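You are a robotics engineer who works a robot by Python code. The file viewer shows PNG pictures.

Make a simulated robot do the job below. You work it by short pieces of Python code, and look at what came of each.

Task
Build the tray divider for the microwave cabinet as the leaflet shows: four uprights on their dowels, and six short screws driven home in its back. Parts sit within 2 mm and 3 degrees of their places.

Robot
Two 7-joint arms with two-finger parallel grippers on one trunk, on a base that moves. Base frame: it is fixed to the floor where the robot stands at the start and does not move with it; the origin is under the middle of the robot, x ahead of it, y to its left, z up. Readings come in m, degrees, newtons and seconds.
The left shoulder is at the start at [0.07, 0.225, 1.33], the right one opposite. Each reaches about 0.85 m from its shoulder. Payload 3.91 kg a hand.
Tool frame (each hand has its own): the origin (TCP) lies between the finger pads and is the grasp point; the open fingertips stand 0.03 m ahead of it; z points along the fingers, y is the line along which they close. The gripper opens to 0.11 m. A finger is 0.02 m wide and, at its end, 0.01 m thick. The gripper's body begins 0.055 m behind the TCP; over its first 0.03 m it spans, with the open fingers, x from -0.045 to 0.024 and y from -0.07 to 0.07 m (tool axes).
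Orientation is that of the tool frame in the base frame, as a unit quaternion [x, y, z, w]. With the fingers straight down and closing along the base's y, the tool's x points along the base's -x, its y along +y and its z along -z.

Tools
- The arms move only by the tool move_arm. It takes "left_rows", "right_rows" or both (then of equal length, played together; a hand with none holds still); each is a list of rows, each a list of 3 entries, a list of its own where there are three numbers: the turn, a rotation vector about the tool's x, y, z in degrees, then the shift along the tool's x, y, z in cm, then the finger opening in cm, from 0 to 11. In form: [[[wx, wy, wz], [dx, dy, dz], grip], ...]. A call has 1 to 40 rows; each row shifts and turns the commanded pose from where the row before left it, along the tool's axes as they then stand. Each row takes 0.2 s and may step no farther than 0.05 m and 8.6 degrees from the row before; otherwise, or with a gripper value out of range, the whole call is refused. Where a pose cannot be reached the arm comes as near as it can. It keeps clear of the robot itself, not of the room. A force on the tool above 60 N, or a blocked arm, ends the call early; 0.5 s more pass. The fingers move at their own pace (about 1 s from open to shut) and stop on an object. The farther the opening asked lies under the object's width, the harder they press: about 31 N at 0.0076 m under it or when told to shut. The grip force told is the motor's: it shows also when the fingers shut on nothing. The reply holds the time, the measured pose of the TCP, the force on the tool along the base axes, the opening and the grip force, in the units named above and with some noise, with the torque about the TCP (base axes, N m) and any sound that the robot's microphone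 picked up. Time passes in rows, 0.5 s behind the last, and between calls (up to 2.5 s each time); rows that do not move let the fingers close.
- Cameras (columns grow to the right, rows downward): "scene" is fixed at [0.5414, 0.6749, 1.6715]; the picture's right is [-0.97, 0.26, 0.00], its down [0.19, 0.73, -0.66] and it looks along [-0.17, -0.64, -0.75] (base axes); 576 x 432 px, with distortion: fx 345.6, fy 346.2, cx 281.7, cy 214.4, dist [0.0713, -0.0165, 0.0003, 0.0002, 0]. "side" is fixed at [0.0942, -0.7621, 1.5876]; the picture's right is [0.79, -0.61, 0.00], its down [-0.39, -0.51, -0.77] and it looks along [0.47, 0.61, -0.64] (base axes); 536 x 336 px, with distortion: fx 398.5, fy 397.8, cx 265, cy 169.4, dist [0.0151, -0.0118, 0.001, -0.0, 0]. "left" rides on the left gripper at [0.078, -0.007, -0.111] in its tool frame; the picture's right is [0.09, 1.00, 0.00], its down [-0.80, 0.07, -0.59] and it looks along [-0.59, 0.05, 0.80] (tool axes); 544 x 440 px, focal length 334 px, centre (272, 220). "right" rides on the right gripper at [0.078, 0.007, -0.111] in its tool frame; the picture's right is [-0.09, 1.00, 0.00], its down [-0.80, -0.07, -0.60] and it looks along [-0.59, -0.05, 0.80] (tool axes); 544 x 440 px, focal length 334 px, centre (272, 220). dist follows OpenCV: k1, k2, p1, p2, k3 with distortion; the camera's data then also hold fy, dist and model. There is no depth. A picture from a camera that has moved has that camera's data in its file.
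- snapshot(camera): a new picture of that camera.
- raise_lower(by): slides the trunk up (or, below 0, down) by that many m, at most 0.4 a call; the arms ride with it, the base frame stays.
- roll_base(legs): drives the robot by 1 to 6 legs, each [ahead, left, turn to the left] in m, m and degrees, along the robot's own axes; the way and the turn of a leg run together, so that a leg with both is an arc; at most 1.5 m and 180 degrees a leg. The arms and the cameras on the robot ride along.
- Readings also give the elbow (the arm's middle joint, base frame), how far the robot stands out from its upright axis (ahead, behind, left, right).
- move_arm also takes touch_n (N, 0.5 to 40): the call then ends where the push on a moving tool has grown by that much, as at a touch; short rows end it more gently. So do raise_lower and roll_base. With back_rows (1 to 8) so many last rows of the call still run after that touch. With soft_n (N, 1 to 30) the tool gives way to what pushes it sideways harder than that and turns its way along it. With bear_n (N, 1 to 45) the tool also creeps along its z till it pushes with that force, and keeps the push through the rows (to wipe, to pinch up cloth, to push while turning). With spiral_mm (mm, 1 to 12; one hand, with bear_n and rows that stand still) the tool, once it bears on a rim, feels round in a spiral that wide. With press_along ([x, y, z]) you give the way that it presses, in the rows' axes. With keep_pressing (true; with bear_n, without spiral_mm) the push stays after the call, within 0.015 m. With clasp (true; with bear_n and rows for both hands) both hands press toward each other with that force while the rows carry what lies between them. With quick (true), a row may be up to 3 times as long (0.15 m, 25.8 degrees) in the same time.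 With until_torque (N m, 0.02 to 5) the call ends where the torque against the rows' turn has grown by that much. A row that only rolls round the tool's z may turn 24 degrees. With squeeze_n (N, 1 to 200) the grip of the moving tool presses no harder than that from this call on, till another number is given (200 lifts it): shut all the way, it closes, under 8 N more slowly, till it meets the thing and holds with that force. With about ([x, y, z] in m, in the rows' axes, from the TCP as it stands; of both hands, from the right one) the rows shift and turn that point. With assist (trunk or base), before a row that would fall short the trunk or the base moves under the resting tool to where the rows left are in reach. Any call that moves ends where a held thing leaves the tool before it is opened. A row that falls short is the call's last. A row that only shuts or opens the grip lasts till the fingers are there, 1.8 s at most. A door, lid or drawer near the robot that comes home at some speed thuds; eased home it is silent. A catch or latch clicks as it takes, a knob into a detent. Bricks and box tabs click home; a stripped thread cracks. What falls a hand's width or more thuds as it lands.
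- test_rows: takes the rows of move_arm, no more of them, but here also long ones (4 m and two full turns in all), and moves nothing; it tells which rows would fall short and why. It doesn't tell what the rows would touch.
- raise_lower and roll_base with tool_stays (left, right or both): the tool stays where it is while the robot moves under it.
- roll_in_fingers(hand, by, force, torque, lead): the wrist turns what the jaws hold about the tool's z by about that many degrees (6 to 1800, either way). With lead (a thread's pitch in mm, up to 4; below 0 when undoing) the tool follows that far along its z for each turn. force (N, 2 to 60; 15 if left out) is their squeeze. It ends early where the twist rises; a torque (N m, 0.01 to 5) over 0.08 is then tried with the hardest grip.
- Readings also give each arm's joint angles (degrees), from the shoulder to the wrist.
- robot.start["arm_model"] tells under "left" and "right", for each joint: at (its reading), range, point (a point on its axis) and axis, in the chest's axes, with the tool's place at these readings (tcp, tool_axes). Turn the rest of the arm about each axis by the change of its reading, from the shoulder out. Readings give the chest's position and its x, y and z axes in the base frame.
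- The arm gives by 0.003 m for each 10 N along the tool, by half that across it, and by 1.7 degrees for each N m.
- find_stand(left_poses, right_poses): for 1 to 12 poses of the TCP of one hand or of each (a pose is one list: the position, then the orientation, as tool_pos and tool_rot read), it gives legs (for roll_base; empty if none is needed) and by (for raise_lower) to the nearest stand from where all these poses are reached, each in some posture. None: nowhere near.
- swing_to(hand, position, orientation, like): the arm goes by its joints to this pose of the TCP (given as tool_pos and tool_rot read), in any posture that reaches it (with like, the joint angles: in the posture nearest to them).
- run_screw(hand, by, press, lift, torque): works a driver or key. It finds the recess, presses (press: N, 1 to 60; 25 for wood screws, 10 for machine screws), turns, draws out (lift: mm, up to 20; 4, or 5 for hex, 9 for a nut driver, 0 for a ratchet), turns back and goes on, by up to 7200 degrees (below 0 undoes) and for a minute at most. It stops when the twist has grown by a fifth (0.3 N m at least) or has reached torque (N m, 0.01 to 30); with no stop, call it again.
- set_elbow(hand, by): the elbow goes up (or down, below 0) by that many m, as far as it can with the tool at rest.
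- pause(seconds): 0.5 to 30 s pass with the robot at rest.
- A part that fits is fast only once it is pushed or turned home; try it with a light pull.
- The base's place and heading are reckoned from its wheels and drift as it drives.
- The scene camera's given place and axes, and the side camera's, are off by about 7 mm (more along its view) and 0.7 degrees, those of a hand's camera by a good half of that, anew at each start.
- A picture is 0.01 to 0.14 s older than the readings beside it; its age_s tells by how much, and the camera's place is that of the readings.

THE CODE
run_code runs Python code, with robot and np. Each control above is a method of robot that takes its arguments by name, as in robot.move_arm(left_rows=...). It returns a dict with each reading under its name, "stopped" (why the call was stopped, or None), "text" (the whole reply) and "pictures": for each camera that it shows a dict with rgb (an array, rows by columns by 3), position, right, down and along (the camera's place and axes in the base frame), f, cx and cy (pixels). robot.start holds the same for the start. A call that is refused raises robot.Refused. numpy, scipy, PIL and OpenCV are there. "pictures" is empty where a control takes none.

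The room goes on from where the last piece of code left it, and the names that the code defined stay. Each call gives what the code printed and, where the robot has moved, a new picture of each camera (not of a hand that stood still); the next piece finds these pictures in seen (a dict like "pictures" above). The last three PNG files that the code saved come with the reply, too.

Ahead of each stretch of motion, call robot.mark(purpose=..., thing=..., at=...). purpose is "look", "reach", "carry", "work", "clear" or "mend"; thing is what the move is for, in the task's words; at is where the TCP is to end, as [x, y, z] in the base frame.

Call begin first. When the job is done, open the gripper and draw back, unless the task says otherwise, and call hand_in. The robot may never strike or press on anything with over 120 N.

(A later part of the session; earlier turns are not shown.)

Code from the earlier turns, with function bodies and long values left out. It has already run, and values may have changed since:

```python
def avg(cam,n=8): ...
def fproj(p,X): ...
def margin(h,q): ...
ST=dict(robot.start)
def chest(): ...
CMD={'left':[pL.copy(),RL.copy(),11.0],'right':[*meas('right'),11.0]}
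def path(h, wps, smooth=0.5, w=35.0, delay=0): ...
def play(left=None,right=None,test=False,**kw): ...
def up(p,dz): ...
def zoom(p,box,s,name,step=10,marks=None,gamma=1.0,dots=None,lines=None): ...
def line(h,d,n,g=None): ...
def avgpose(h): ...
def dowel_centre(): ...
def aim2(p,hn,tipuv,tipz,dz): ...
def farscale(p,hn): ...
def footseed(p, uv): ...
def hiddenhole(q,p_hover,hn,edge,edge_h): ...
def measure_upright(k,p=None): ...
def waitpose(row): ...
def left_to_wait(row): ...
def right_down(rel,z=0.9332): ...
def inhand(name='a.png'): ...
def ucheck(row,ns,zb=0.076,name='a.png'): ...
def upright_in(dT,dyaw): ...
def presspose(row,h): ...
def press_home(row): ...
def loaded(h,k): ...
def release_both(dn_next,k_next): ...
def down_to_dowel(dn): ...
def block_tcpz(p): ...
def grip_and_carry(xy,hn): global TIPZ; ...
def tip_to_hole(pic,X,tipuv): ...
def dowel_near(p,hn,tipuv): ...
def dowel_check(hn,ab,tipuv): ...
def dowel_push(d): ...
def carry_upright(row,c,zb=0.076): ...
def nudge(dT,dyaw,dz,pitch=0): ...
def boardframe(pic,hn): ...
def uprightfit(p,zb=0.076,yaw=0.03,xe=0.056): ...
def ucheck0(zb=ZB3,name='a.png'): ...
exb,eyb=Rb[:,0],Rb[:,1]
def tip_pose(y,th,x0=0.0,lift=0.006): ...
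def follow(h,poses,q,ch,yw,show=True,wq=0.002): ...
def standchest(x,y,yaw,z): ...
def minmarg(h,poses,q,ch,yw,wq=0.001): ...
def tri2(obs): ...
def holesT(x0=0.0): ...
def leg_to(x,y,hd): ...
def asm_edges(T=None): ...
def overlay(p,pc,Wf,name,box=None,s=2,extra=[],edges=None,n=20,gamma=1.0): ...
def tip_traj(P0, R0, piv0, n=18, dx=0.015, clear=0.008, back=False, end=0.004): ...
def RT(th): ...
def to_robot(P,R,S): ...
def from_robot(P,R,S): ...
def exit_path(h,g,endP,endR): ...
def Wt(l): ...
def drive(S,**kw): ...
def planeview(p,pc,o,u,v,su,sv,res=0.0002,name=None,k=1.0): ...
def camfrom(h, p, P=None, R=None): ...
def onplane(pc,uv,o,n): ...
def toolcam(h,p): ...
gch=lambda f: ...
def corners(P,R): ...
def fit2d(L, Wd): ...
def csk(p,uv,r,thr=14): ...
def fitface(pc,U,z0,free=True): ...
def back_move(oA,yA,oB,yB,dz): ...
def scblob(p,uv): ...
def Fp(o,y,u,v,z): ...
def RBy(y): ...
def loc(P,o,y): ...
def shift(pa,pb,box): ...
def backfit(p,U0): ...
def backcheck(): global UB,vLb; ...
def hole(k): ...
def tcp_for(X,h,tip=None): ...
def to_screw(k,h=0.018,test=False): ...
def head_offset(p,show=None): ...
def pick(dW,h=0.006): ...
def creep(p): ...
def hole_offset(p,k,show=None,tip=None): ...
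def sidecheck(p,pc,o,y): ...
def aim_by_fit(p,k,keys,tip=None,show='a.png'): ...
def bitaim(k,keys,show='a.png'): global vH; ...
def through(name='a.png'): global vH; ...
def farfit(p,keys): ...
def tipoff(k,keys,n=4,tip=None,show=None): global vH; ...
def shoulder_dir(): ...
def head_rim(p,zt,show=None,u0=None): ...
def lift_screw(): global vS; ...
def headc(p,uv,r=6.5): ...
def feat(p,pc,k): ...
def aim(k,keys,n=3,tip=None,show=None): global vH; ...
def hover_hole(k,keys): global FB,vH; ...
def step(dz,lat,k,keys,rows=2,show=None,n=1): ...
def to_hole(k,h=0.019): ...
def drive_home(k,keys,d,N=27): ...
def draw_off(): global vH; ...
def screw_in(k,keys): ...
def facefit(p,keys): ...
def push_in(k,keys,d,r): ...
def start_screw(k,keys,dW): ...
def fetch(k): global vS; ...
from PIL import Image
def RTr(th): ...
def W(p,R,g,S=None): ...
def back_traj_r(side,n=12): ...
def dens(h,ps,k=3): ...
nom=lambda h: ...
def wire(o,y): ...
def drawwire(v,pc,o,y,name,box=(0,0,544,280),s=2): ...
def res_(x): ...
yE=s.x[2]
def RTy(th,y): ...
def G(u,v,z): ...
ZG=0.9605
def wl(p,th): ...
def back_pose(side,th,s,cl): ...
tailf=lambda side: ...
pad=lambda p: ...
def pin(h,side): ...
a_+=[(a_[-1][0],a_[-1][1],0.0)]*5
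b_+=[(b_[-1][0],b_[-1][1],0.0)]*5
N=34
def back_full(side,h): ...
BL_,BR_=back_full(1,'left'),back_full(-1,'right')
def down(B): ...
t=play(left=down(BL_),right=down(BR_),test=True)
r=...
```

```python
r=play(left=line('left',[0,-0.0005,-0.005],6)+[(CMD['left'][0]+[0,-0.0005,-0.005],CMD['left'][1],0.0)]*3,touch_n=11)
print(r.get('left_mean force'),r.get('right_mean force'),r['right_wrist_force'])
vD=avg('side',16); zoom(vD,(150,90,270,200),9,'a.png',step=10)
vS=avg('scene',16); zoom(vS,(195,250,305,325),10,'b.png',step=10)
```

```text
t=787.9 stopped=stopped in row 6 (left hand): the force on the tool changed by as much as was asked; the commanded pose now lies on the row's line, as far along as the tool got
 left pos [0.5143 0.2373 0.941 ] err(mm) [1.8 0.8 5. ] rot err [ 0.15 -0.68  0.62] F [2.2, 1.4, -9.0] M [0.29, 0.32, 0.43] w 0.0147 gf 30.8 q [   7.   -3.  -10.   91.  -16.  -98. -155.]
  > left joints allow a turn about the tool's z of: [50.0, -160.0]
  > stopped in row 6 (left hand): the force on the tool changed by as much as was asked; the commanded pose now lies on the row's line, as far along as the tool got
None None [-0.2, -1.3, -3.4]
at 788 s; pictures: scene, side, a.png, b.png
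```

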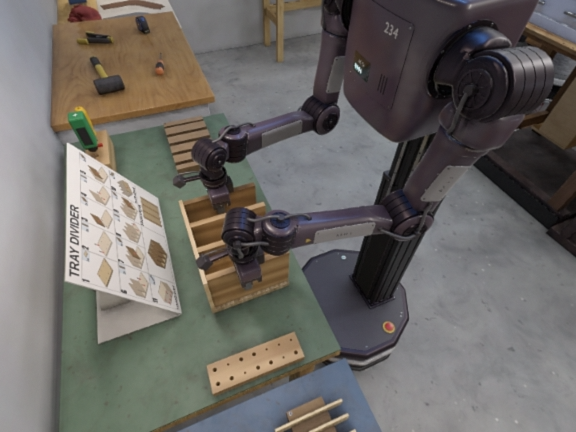

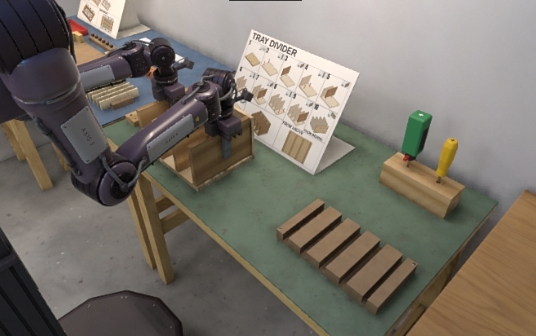

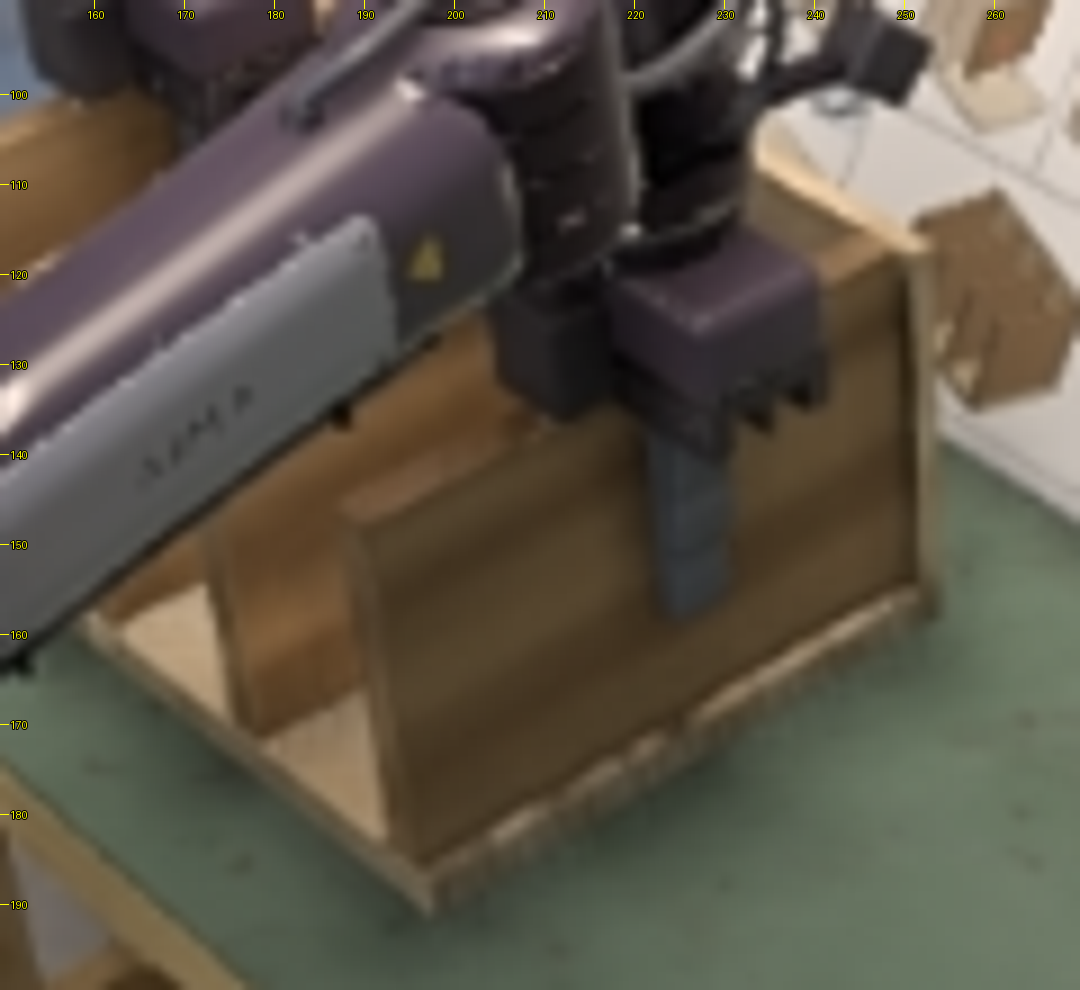

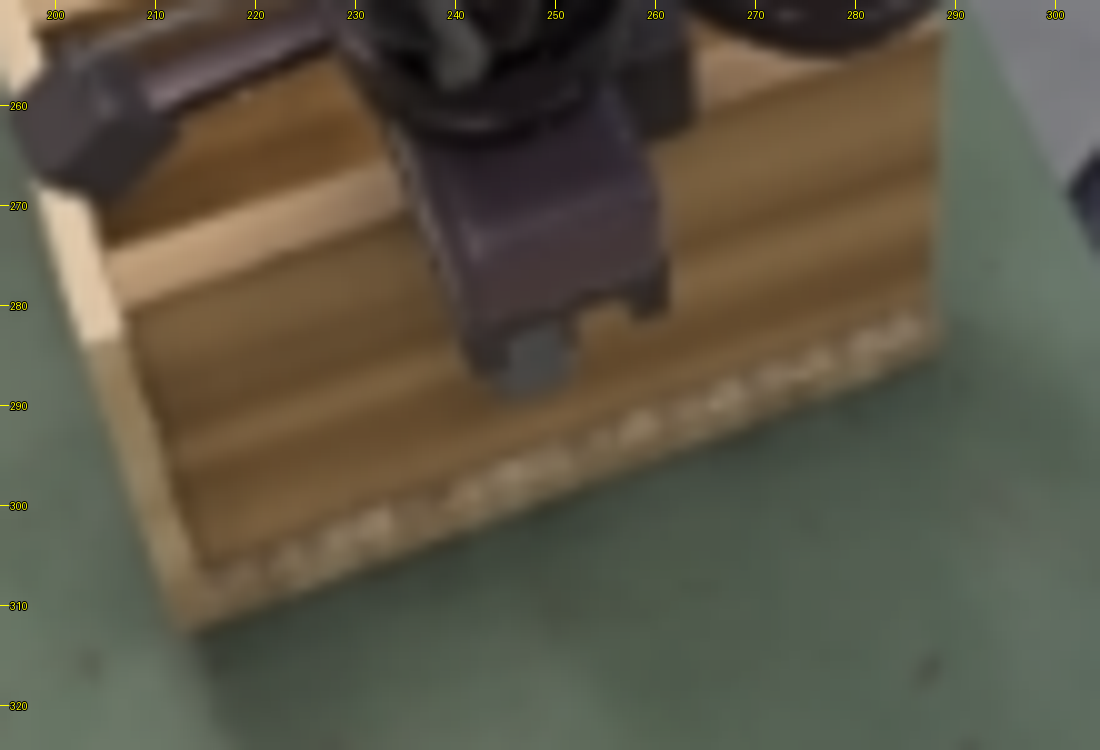

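```python
Sn=tuple(ST['robot x, y, heading'])
CMD['left'][0]=np.r_[CMD['left'][0][:2],0.9420]
def leave(h,side,dz):
    p,R,_=CMD[h]; p=p-[0,0,dz]
    e=W([0.35,side*0.18,1.10],RTr(50),5.0)
    pre=[(p,R,0.0)]+[(p,R,3.2)]*4
    c=list(CMD[h]); CMD[h]=[p,R,3.2]
    out=pre+path(h,[(up(p,0.035),RT(4),3.2,0.07),(up(p,0.115)-0.03*exb,RT(24),3.2,0.11),(e[0],e[1],5.0,0.11)],smooth=0.5,w=28)
    CMD[h]=c; return out
LL,RR_=leave('left',1,0.0015),leave('right',-1,0.0)
for p in LL: print(p[0].round(3),round(np.degrees(np.arccos(-p[1][2,2]))),p[2],end='; ')
t=play(left=LL,right=RR_,test=True)
ch,yw=chest()
o=follow('left',[p[:2] for p in LL[4::2]],ST['left_joint angles'],ch,yw)
```

```text
[0.514 0.237 0.94 ] 1 0.0; [0.514 0.237 0.94 ] 1 3.2; [0.514 0.237 0.94 ] 1 3.2; [0.514 0.237 0.94 ] 1 3.2; [0.514 0.237 0.94 ] 1 3.2; [0.514 0.237 0.942] 1 3.2; [0.514 0.237 0.95 ] 2 3.2; [0.514 0.237 0.963] 3 3.2; [0.513 0.237 0.978] 5 3.2; [0.506 0.237 0.997] 9 3.2; [0.499 0.236 1.017] 14 3.2; [0.492 0.235 1.036] 19 3.2; [0.482 0.236 1.054] 24 3.2; [0.465 0.242 1.063] 29 5.0; [0.447 0.249 1.071] 33 5.0; [0.429 0.257 1.079] 38 5.0; [0.411 0.264 1.086] 42 5.0; [0.392 0.271 1.094] 47 5.0; [0.38  0.276 1.099] 50 5.0; [0.378 0.277 1.1  ] 50 5.0; 20 rows; left hand would fall short: row 19 (row 19: joint 4, 5 at its end (1 is at the shoulder); short by 0.01 m and 2.0 degrees; the last pose is in reach with the trunk moved by -0.4 m; with assist the robot looks for a place from which the rows are in reach)
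right hand would fall short: row 19 (row 19: joint 4, 5 at its end (1 is at the shoulder); short by 0.008 m and 1.0 degrees; the last pose is in reach with the trunk moved by -0.4 m; with assist the robot looks for a place from which the rows are in reach)
left [0.514 0.237 0.94 ] q [   9.   -5.   -4.   88.  -35.  -98. -141.] e 0.0001 m 17 elbow [0.16 0.27 1.11]
left [0.514 0.237 0.95 ] q [   9.   -6.   -2.   89.  -42.  -99. -137.] e 0.0001 m 16 elbow [0.17 0.26 1.11]
left [0.513 0.237 0.978] q [   7.   -7.   -2.   96.  -41. -101. -138.] e 0.0001 m 14 elbow [0.16 0.25 1.1 ]
left [0.499 0.236 1.017] q [   1.   -4.   -5.  109.  -41.  -98. -136.] e 0.0001 m 17 elbow [0.12 0.26 1.1 ]
left [0.482 0.236 1.054] q [  -5.    1.   -8.  121.  -44.  -93. -130.] e 0.0001 m 22 elbow [0.09 0.29 1.1 ]
left [0.447 0.249 1.071] q [ -11.   18.  -11.  132.  -48.  -83. -113.] e 0.0001 m 12 elbow [0.05 0.37 1.11]
left [0.411 0.264 1.086] q [  6.  63. -42. 142. -27. -72. -84.] e 0.0003 m 2 elbow [0.1  0.55 1.25]
left [0.38  0.276 1.099] q [  79.   49. -114.  143.  -83.  -80.    9.] e 0.0125 m 1 elbow [0.27 0.52 1.35]
at 788 s; pictures: scene, side
```

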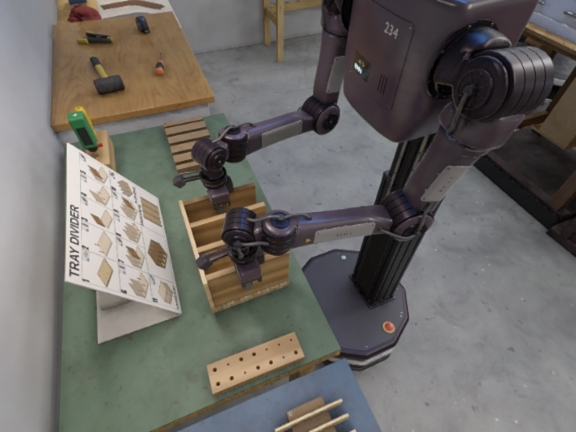

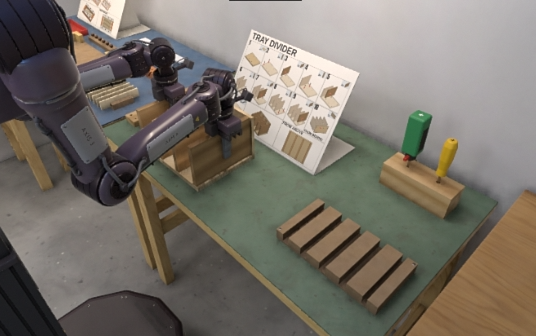

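```python
def leave(h,side,dz):
    p,R,_=CMD[h]; p=p-[0,0,dz]
    e=W([0.395,side*0.165,1.10],RTr(62),5.0)
    pre=[(p,R,0.0)]+[(p,R,3.2)]*4
    c=list(CMD[h]); CMD[h]=[p,R,3.2]
    out=pre+path(h,[(up(p,0.035),RT(4),3.2,0.07),(up(p,0.115)-0.02*exb,RT(26),3.2,0.11),(e[0],e[1],5.0,0.11)],smooth=0.5,w=28)
    CMD[h]=c; return out
LL,RR_=leave('left',1,0.0015),leave('right',-1,0.0)
t=play(left=LL,right=RR_,test=True)
o=follow('left',[p[:2] for p in LL[4::2]+LL[-1:]],ST['left_joint angles'],ch,yw)
if 'every row' in t['text'] and min(margin('left',x[0]) for x in o)>4:
    robot.mark(purpose='clear',thing='tray divider',at=LL[-1][0].tolist())
    r=play(left=LL,right=RR_)
```

```text
21 rows; every row is in reach
left [0.514 0.237 0.94 ] q [   9.   -5.   -4.   88.  -35.  -98. -141.] e 0.0001 m 17 elbow [0.16 0.27 1.11]
left [0.514 0.237 0.951] q [   9.   -6.   -2.   89.  -42.  -99. -137.] e 0.0001 m 16 elbow [0.17 0.26 1.11]
left [0.513 0.237 0.978] q [   7.   -7.   -2.   96.  -41. -100. -138.] e 0.0001 m 15 elbow [0.16 0.26 1.1 ]
left [0.504 0.236 1.016] q [   2.   -4.   -5.  108.  -43.  -97. -135.] e 0.0001 m 18 elbow [0.13 0.27 1.1 ]
left [0.494 0.236 1.052] q [  -2.    4.   -9.  119.  -45.  -91. -126.] e 0.0000 m 24 elbow [0.1 0.3 1.1]
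left [0.474 0.245 1.068] q [  -3.   28.  -21.  128.  -40.  -79. -107.] e 0.0001 m 16 elbow [0.09 0.42 1.13]
left [0.453 0.254 1.082] q [  29.   62.  -73.  136.    9.  -71. -106.] e 0.0003 m 8 elbow [0.14 0.55 1.26]
left [0.433 0.264 1.095] q [  14.   54.  -79.  137.   73.  -53. -167.] e 0.0007 m 5 elbow [0.12 0.52 1.21]
left [0.425 0.268 1.1  ] q [   4.   53.  -73.  138.   73.  -45. -171.] e 0.0006 m 1 elbow [0.09 0.51 1.2 ]
left [0.425 0.268 1.1  ] q [   4.   53.  -73.  138.   73.  -45. -171.] e 0.0006 m 1 elbow [0.09 0.51 1.2 ]
at 788 s; pictures: scene, side
```

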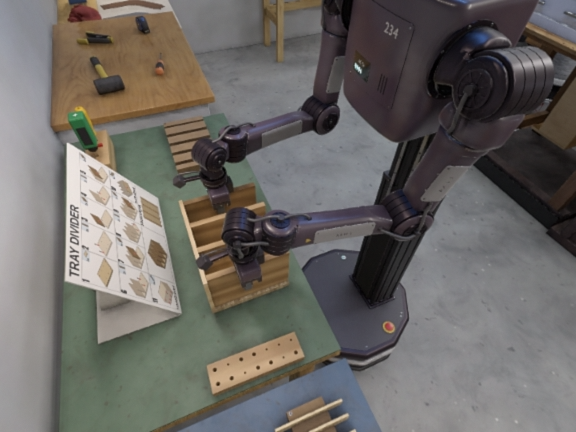

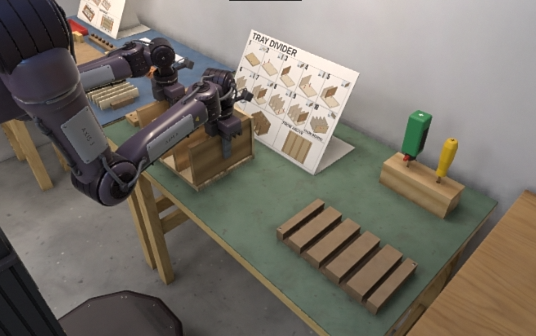

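```python
print({k:v for k,v in ST.items() if k.startswith('trunk')})
def leave(h,side,dz,E,th):
    p,R,_=CMD[h]; p=p-[0,0,dz]
    e=W([E[0],side*E[1],E[2]],RTr(th),5.0)
    pre=[(p,R,0.0)]+[(p,R,3.2)]*4
    c=list(CMD[h]); CMD[h]=[p,R,3.2]
    out=pre+path(h,[(up(p,0.035),RT(3),3.2,0.07),(up(p,0.11)-0.015*exb,RT(16),3.2,0.11),(e[0],e[1],5.0,0.11)],smooth=0.5,w=28)
    CMD[h]=c; return out
for E,th in [((0.42,0.16,1.11),30),((0.41,0.18,1.10),25),((0.44,0.15,1.12),40)]:
    LL,RR_=leave('left',1,0.0015,E,th),leave('right',-1,0.0,E,th)
    t=play(left=LL,right=RR_,test=True)
    o=follow('left',[p[:2] for p in LL[8::2]+LL[-1:]],ST['left_joint angles'],ch,yw)
```

```text
{'trunk travel left (down, up)': [-0.892, 0.048]}
18 rows; every row is in reach
left [0.514 0.237 0.977] q [   7.   -6.   -4.   95.  -32. -101. -145.] e 0.0001 m 14 elbow [0.16 0.26 1.1 ]
left [0.506 0.237 1.016] q [   4.   -6.   -5.  105.  -35. -102. -143.] e 0.0001 m 13 elbow [0.14 0.26 1.1 ]
left [0.495 0.239 1.054] q [  -0.   -5.   -6.  116.  -34. -101. -143.] e 0.0001 m 14 elbow [0.12 0.26 1.1 ]
left [0.471 0.253 1.084] q [  -6.   -3.   -5.  126.  -36.  -98. -142.] e 0.0001 m 17 elbow [0.09 0.27 1.1 ]
left [0.451 0.265 1.109] q [ -11.   -2.   -3.  135.  -40.  -95. -139.] e 0.0001 m 9 elbow [0.06 0.27 1.1 ]
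left [0.45  0.266 1.11 ] q [ -12.   -2.   -2.  135.  -41.  -95. -139.] e 0.0001 m 9 elbow [0.06 0.27 1.1 ]
18 rows; every row is in reach
left [0.513 0.237 0.98 ] q [   7.   -6.   -5.   96.  -32. -101. -145.] e 0.0001 m 14 elbow [0.16 0.26 1.1 ]
left [0.505 0.236 1.021] q [   3.   -6.   -5.  107.  -34. -102. -143.] e 0.0001 m 13 elbow [0.14 0.26 1.1 ]
left [0.491 0.243 1.057] q [  -1.   -5.   -6.  117.  -34. -101. -144.] e 0.0001 m 14 elbow [0.11 0.26 1.1 ]
left [0.463 0.265 1.08 ] q [  -7.   -5.   -3.  127.  -34. -100. -147.] e 0.0001 m 15 elbow [0.08 0.26 1.1 ]
left [0.439 0.283 1.099] q [ -13.   -7.    1.  135.  -34.  -98. -151.] e 0.0002 m 9 elbow [0.05 0.25 1.1 ]
left [0.438 0.284 1.1  ] q [ -13.   -7.    1.  135.  -34.  -98. -152.] e 0.0002 m 9 elbow [0.05 0.25 1.1 ]
18 rows; every row is in reach
left [0.513 0.237 0.98 ] q [   7.   -6.   -5.   96.  -32. -101. -145.] e 0.0001 m 14 elbow [0.16 0.26 1.1 ]
left [0.505 0.236 1.021] q [   3.   -6.   -5.  107.  -34. -102. -143.] e 0.0001 m 13 elbow [0.14 0.26 1.1 ]
left [0.496 0.239 1.06 ] q [  -1.   -4.   -7.  117.  -35.  -99. -141.] e 0.0001 m 16 elbow [0.12 0.27 1.1 ]
left [0.483 0.249 1.092] q [  -5.    3.   -8.  127.  -42.  -92. -131.] e 0.0001 m 17 elbow [0.09 0.3  1.1 ]
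left [0.472 0.258 1.118] q [  -7.   15.   -9.  134.  -49.  -85. -115.] e 0.0001 m 10 elbow [0.07 0.36 1.11]
left [0.471 0.258 1.12 ] q [  -6.   15.   -8.  134.  -52.  -85. -111.] e 0.0001 m 10 elbow [0.08 0.36 1.11]
at 788 s; pictures: scene, side
```

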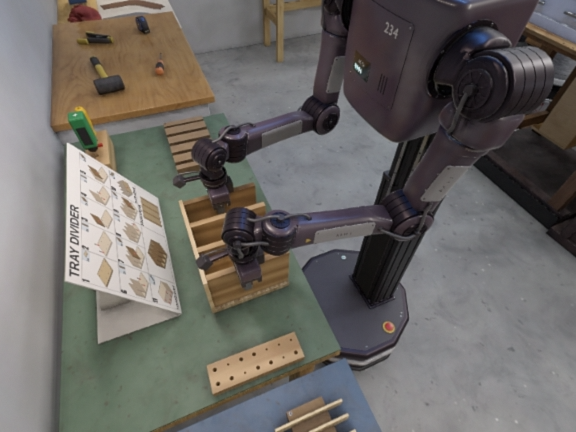

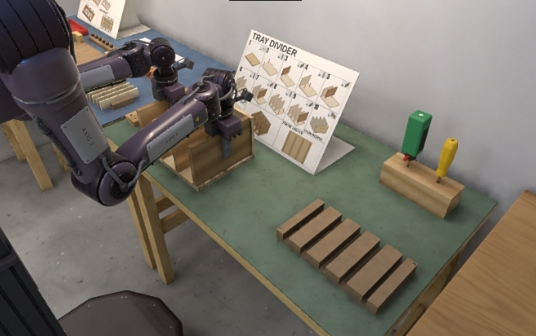

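```python
E,th=(0.42,0.165,1.115),32
LL,RR_=leave('left',1,0.0015,E,th),leave('right',-1,0.0,E,th)
t=play(left=LL,right=RR_,test=True)
if 'every row' in t['text']:
    robot.mark(purpose='clear',thing='tray divider',at=LL[-1][0].tolist())
    r=play(left=LL,right=RR_)
    vD=avg('side',16); zoom(vD,(125,70,275,200),7,'a.png',step=10)
    vS=avg('scene',16); zoom(vS,(165,170,305,325),7,'b.png',step=10)
```

```text
18 rows; every row is in reach
t=792.2 stopped=None
 left pos [0.4508 0.2731 1.1146] err(mm) [ 1.1  2.3 -0.4] rot err [ 0.23  0.52 -0.84] F [0.5, -1.2, 0.8] M [0.0, -0.01, 0.01] w 0.0501 gf 0.1 q [ -13.    6.   -7.  137.  -22.  -92. -150.]
 right pos [ 0.4911 -0.0559  1.1145] err(mm) [ 1.2  0.9 -0.5] rot err [0.22 0.15 0.1 ] F [0.6, 0.9, 0.5] M [-0.03, 0.01, -0.03] w 0.0499 gf 0.1 q [ -13.    7.   -8.  137.  -22.  -92. -148.]
  > left joints allow a turn about the tool's z of: [30.0, -360.0]
  > right joints allow a turn about the tool's z of: [360.0, -40.0]
at 792 s; pictures: scene, right, left, side, a.png, b.png
```

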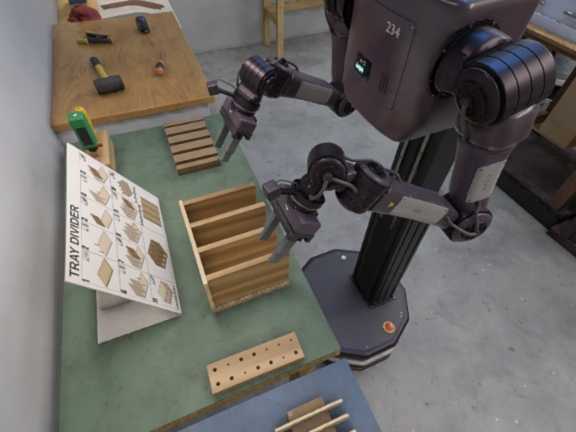

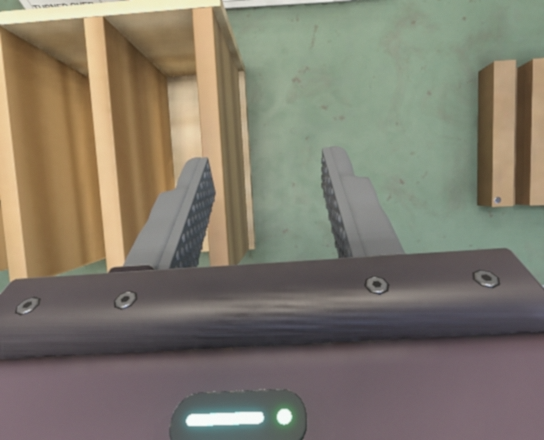

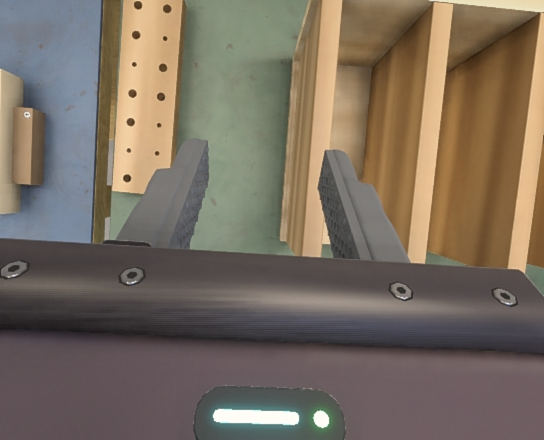

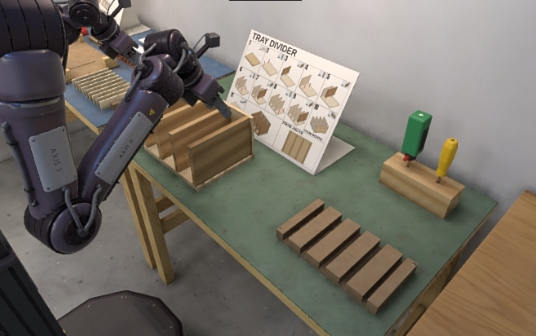

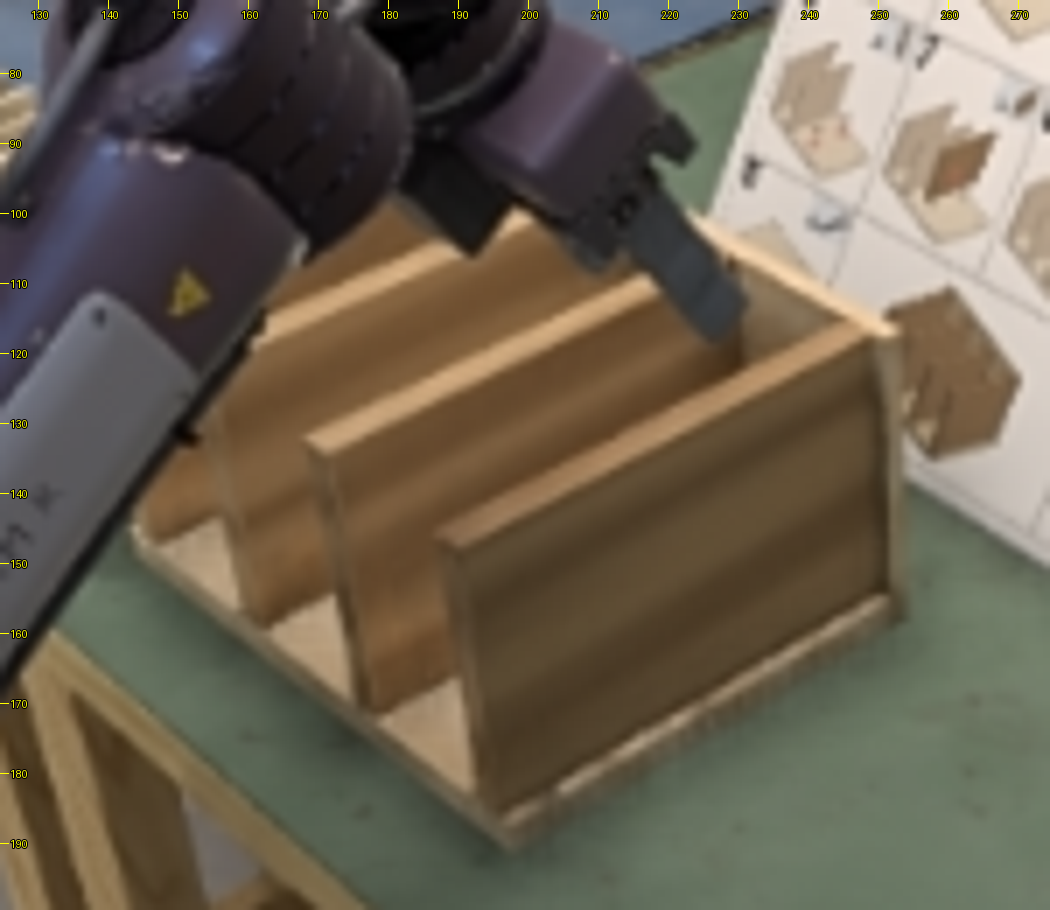

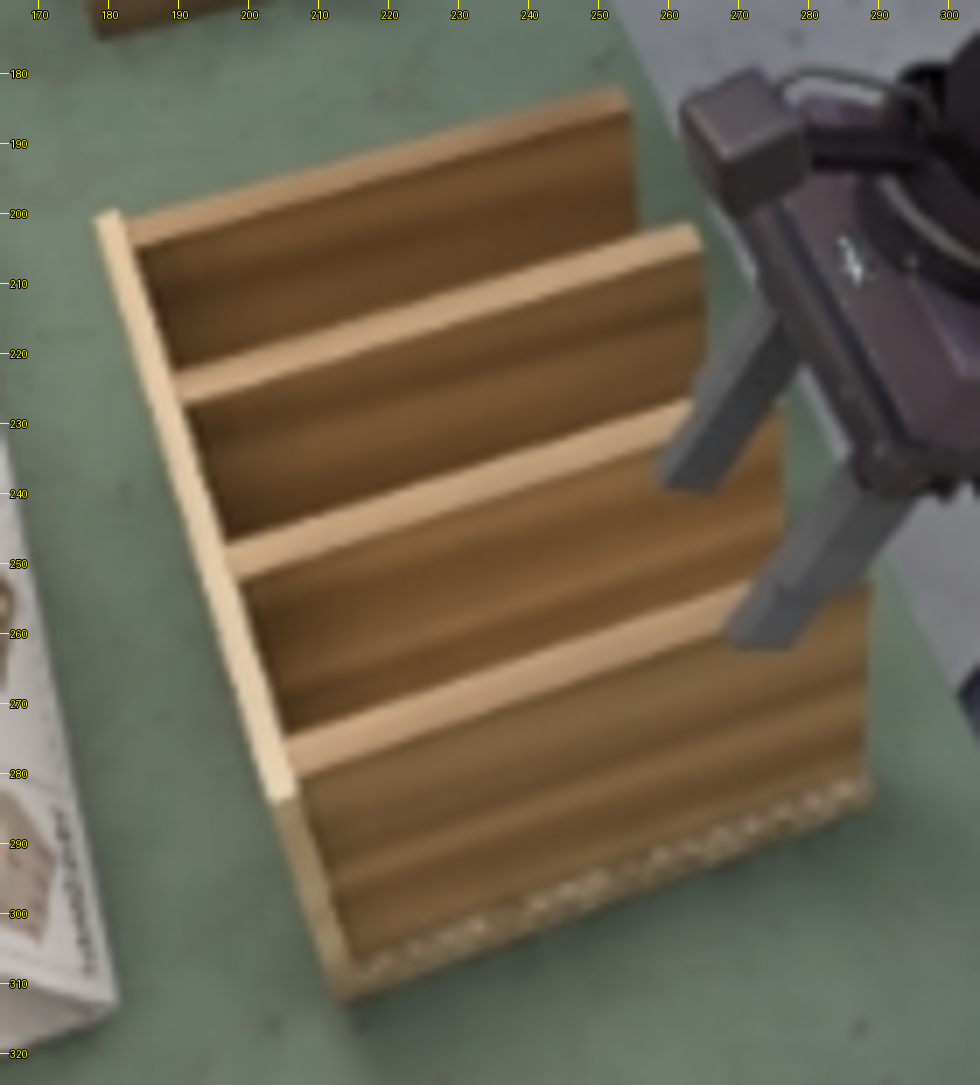

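```python
vR=avg('right',16); vL=avg('left',16)
pcR=camfrom('right',vR,*avgpose('right')); pcL=camfrom('left',vL,*avgpose('left'))
def wireU(x):
    o=np.array([x[0],x[1],0.]); y=x[2]; B=lambda u,v,z:Fp(o,y,u,v,z+x[3]); L=[]
    for v in (-0.1215,-0.0405,0.0405,0.1215):
        for s in (-1,1): L.append((B(-0.1,v+s*0.0075,0.9955),B(0.1,v+s*0.0075,0.9955)))
    for u in (0.1,0.109): L.append((B(u,-0.135,0.9955),B(u,0.135,0.9955)))
    for s in (-1,1):
        L.append((B(0.1,s*0.135,0.9955),B(0.109,s*0.135,0.9955))); L.append((B(0.1,s*0.135,0.9955),B(0.1,s*0.135,0.8655)))
        L.append((B(-0.1,s*0.135,0.8655),B(0.1,s*0.135,0.8655))); L.append((B(-0.1,s*0.129,0.8655),B(0.1,s*0.129,0.8655)))
    return L
x0=[0.5155,0.1165,5.8,0]
zoom(vR,(0,0,280,290),3.6,'a.png',step=20,lines=[(fproj(pcR,a),fproj(pcR,b)) for a,b in wireU(x0)])
zoom(vL,(264,0,544,290),3.6,'b.png',step=20,lines=[(fproj(pcL,a),fproj(pcL,b)) for a,b in wireU(x0)])
sp=robot.start['pictures'] if 'pictures' in robot.start else robot.start
A=np.hstack([sp['scene']['rgb'][:, :400],vS['rgb'][:, :400]]); Image.fromarray(A).resize((1600,864),Image.BICUBIC).save('c.png')
```

```text
at 792 s; pictures: a.png, b.png, c.png
```

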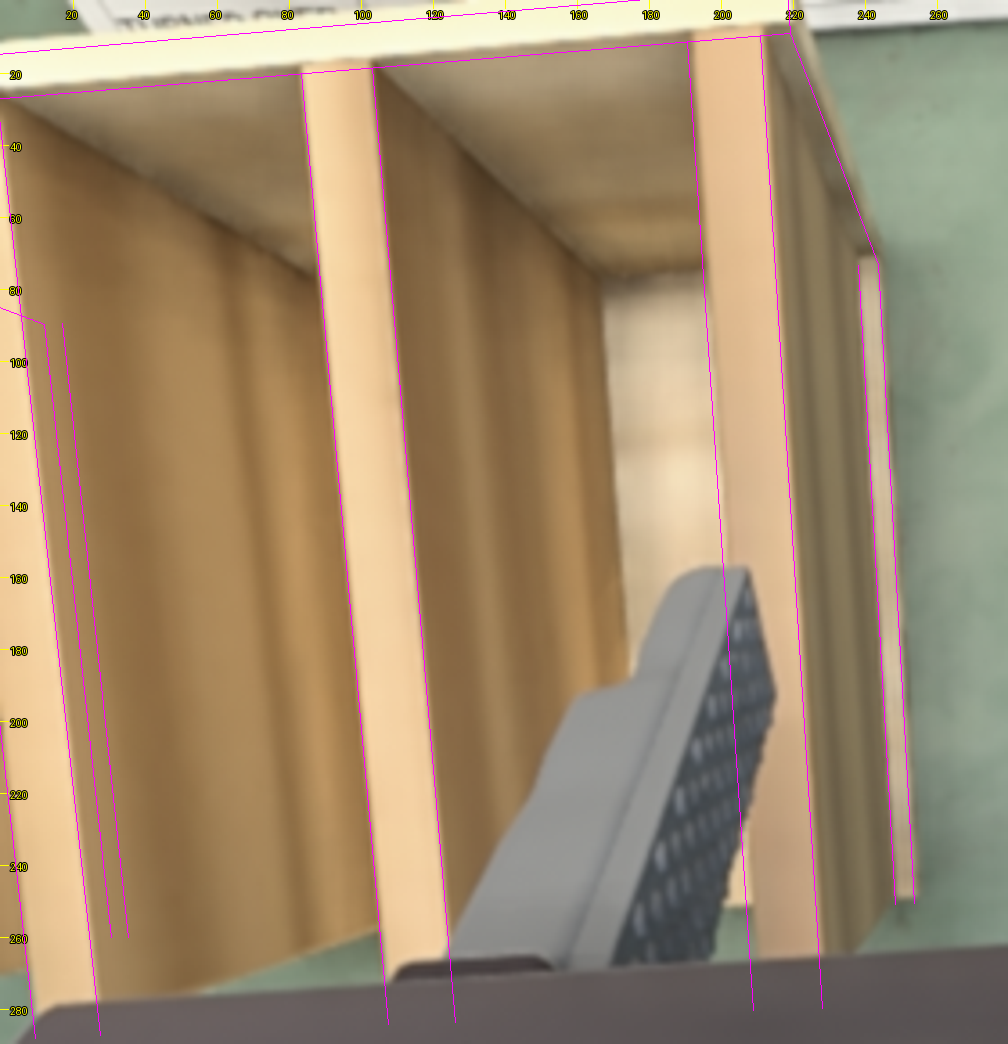

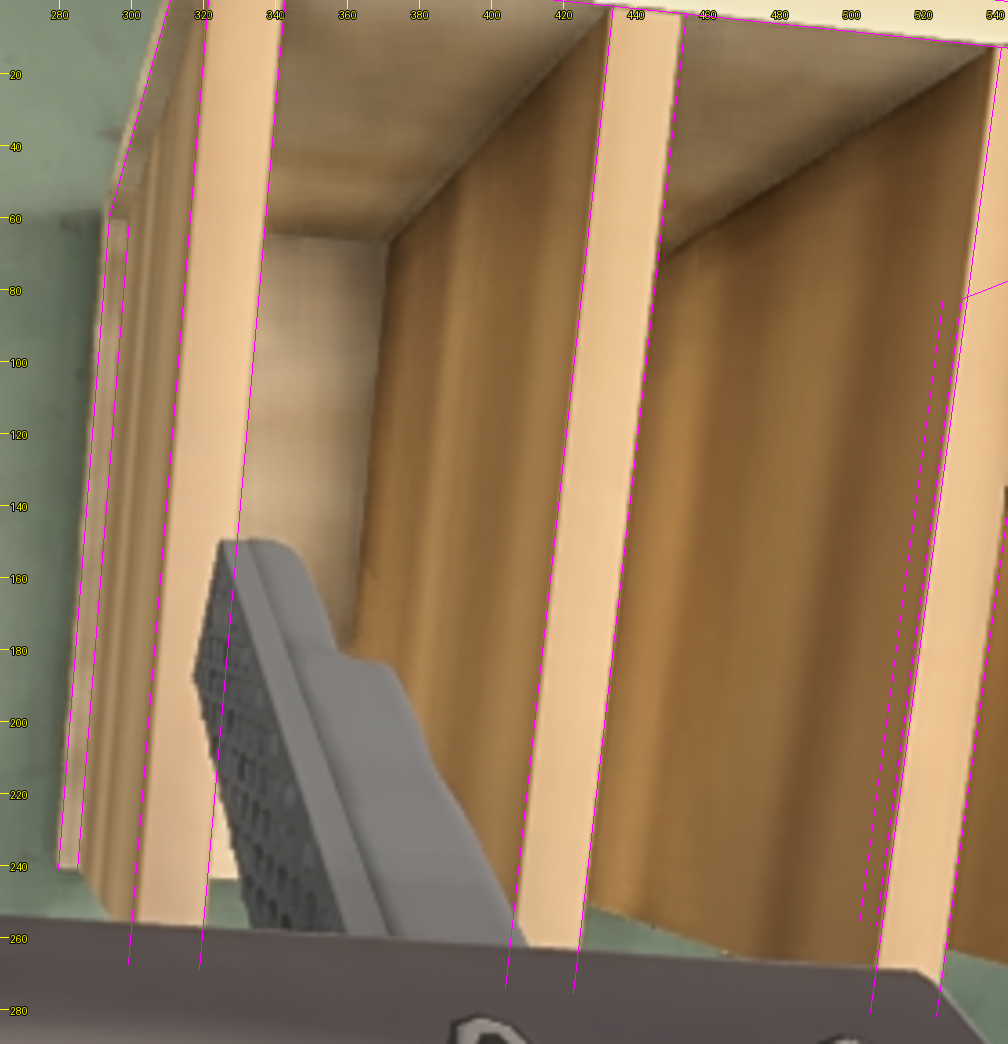

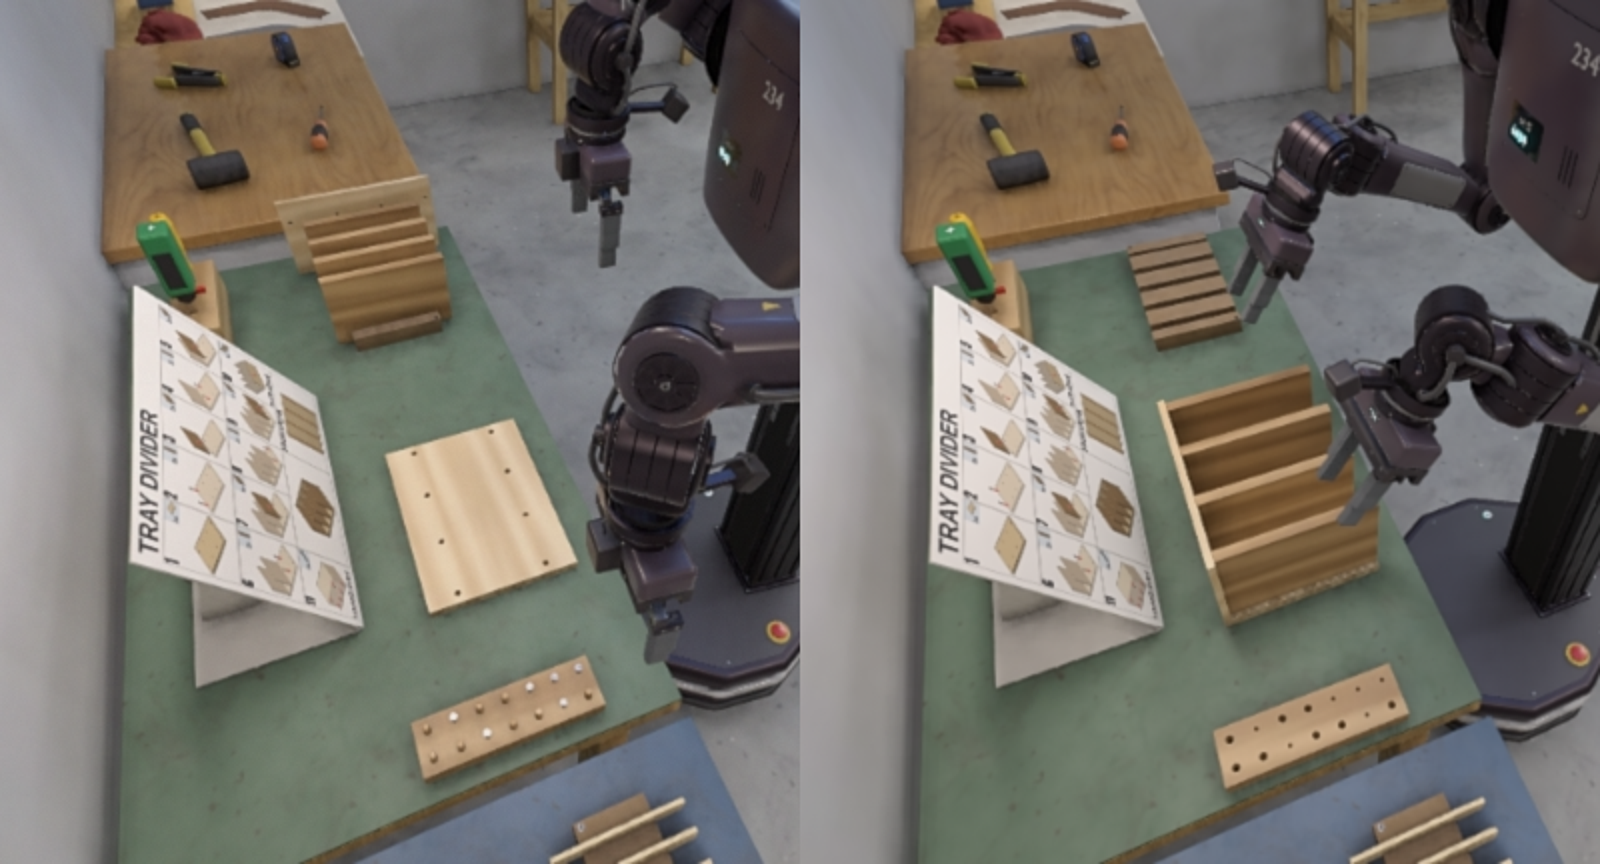

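Request:
hand_in()

```text
Handed in.
```

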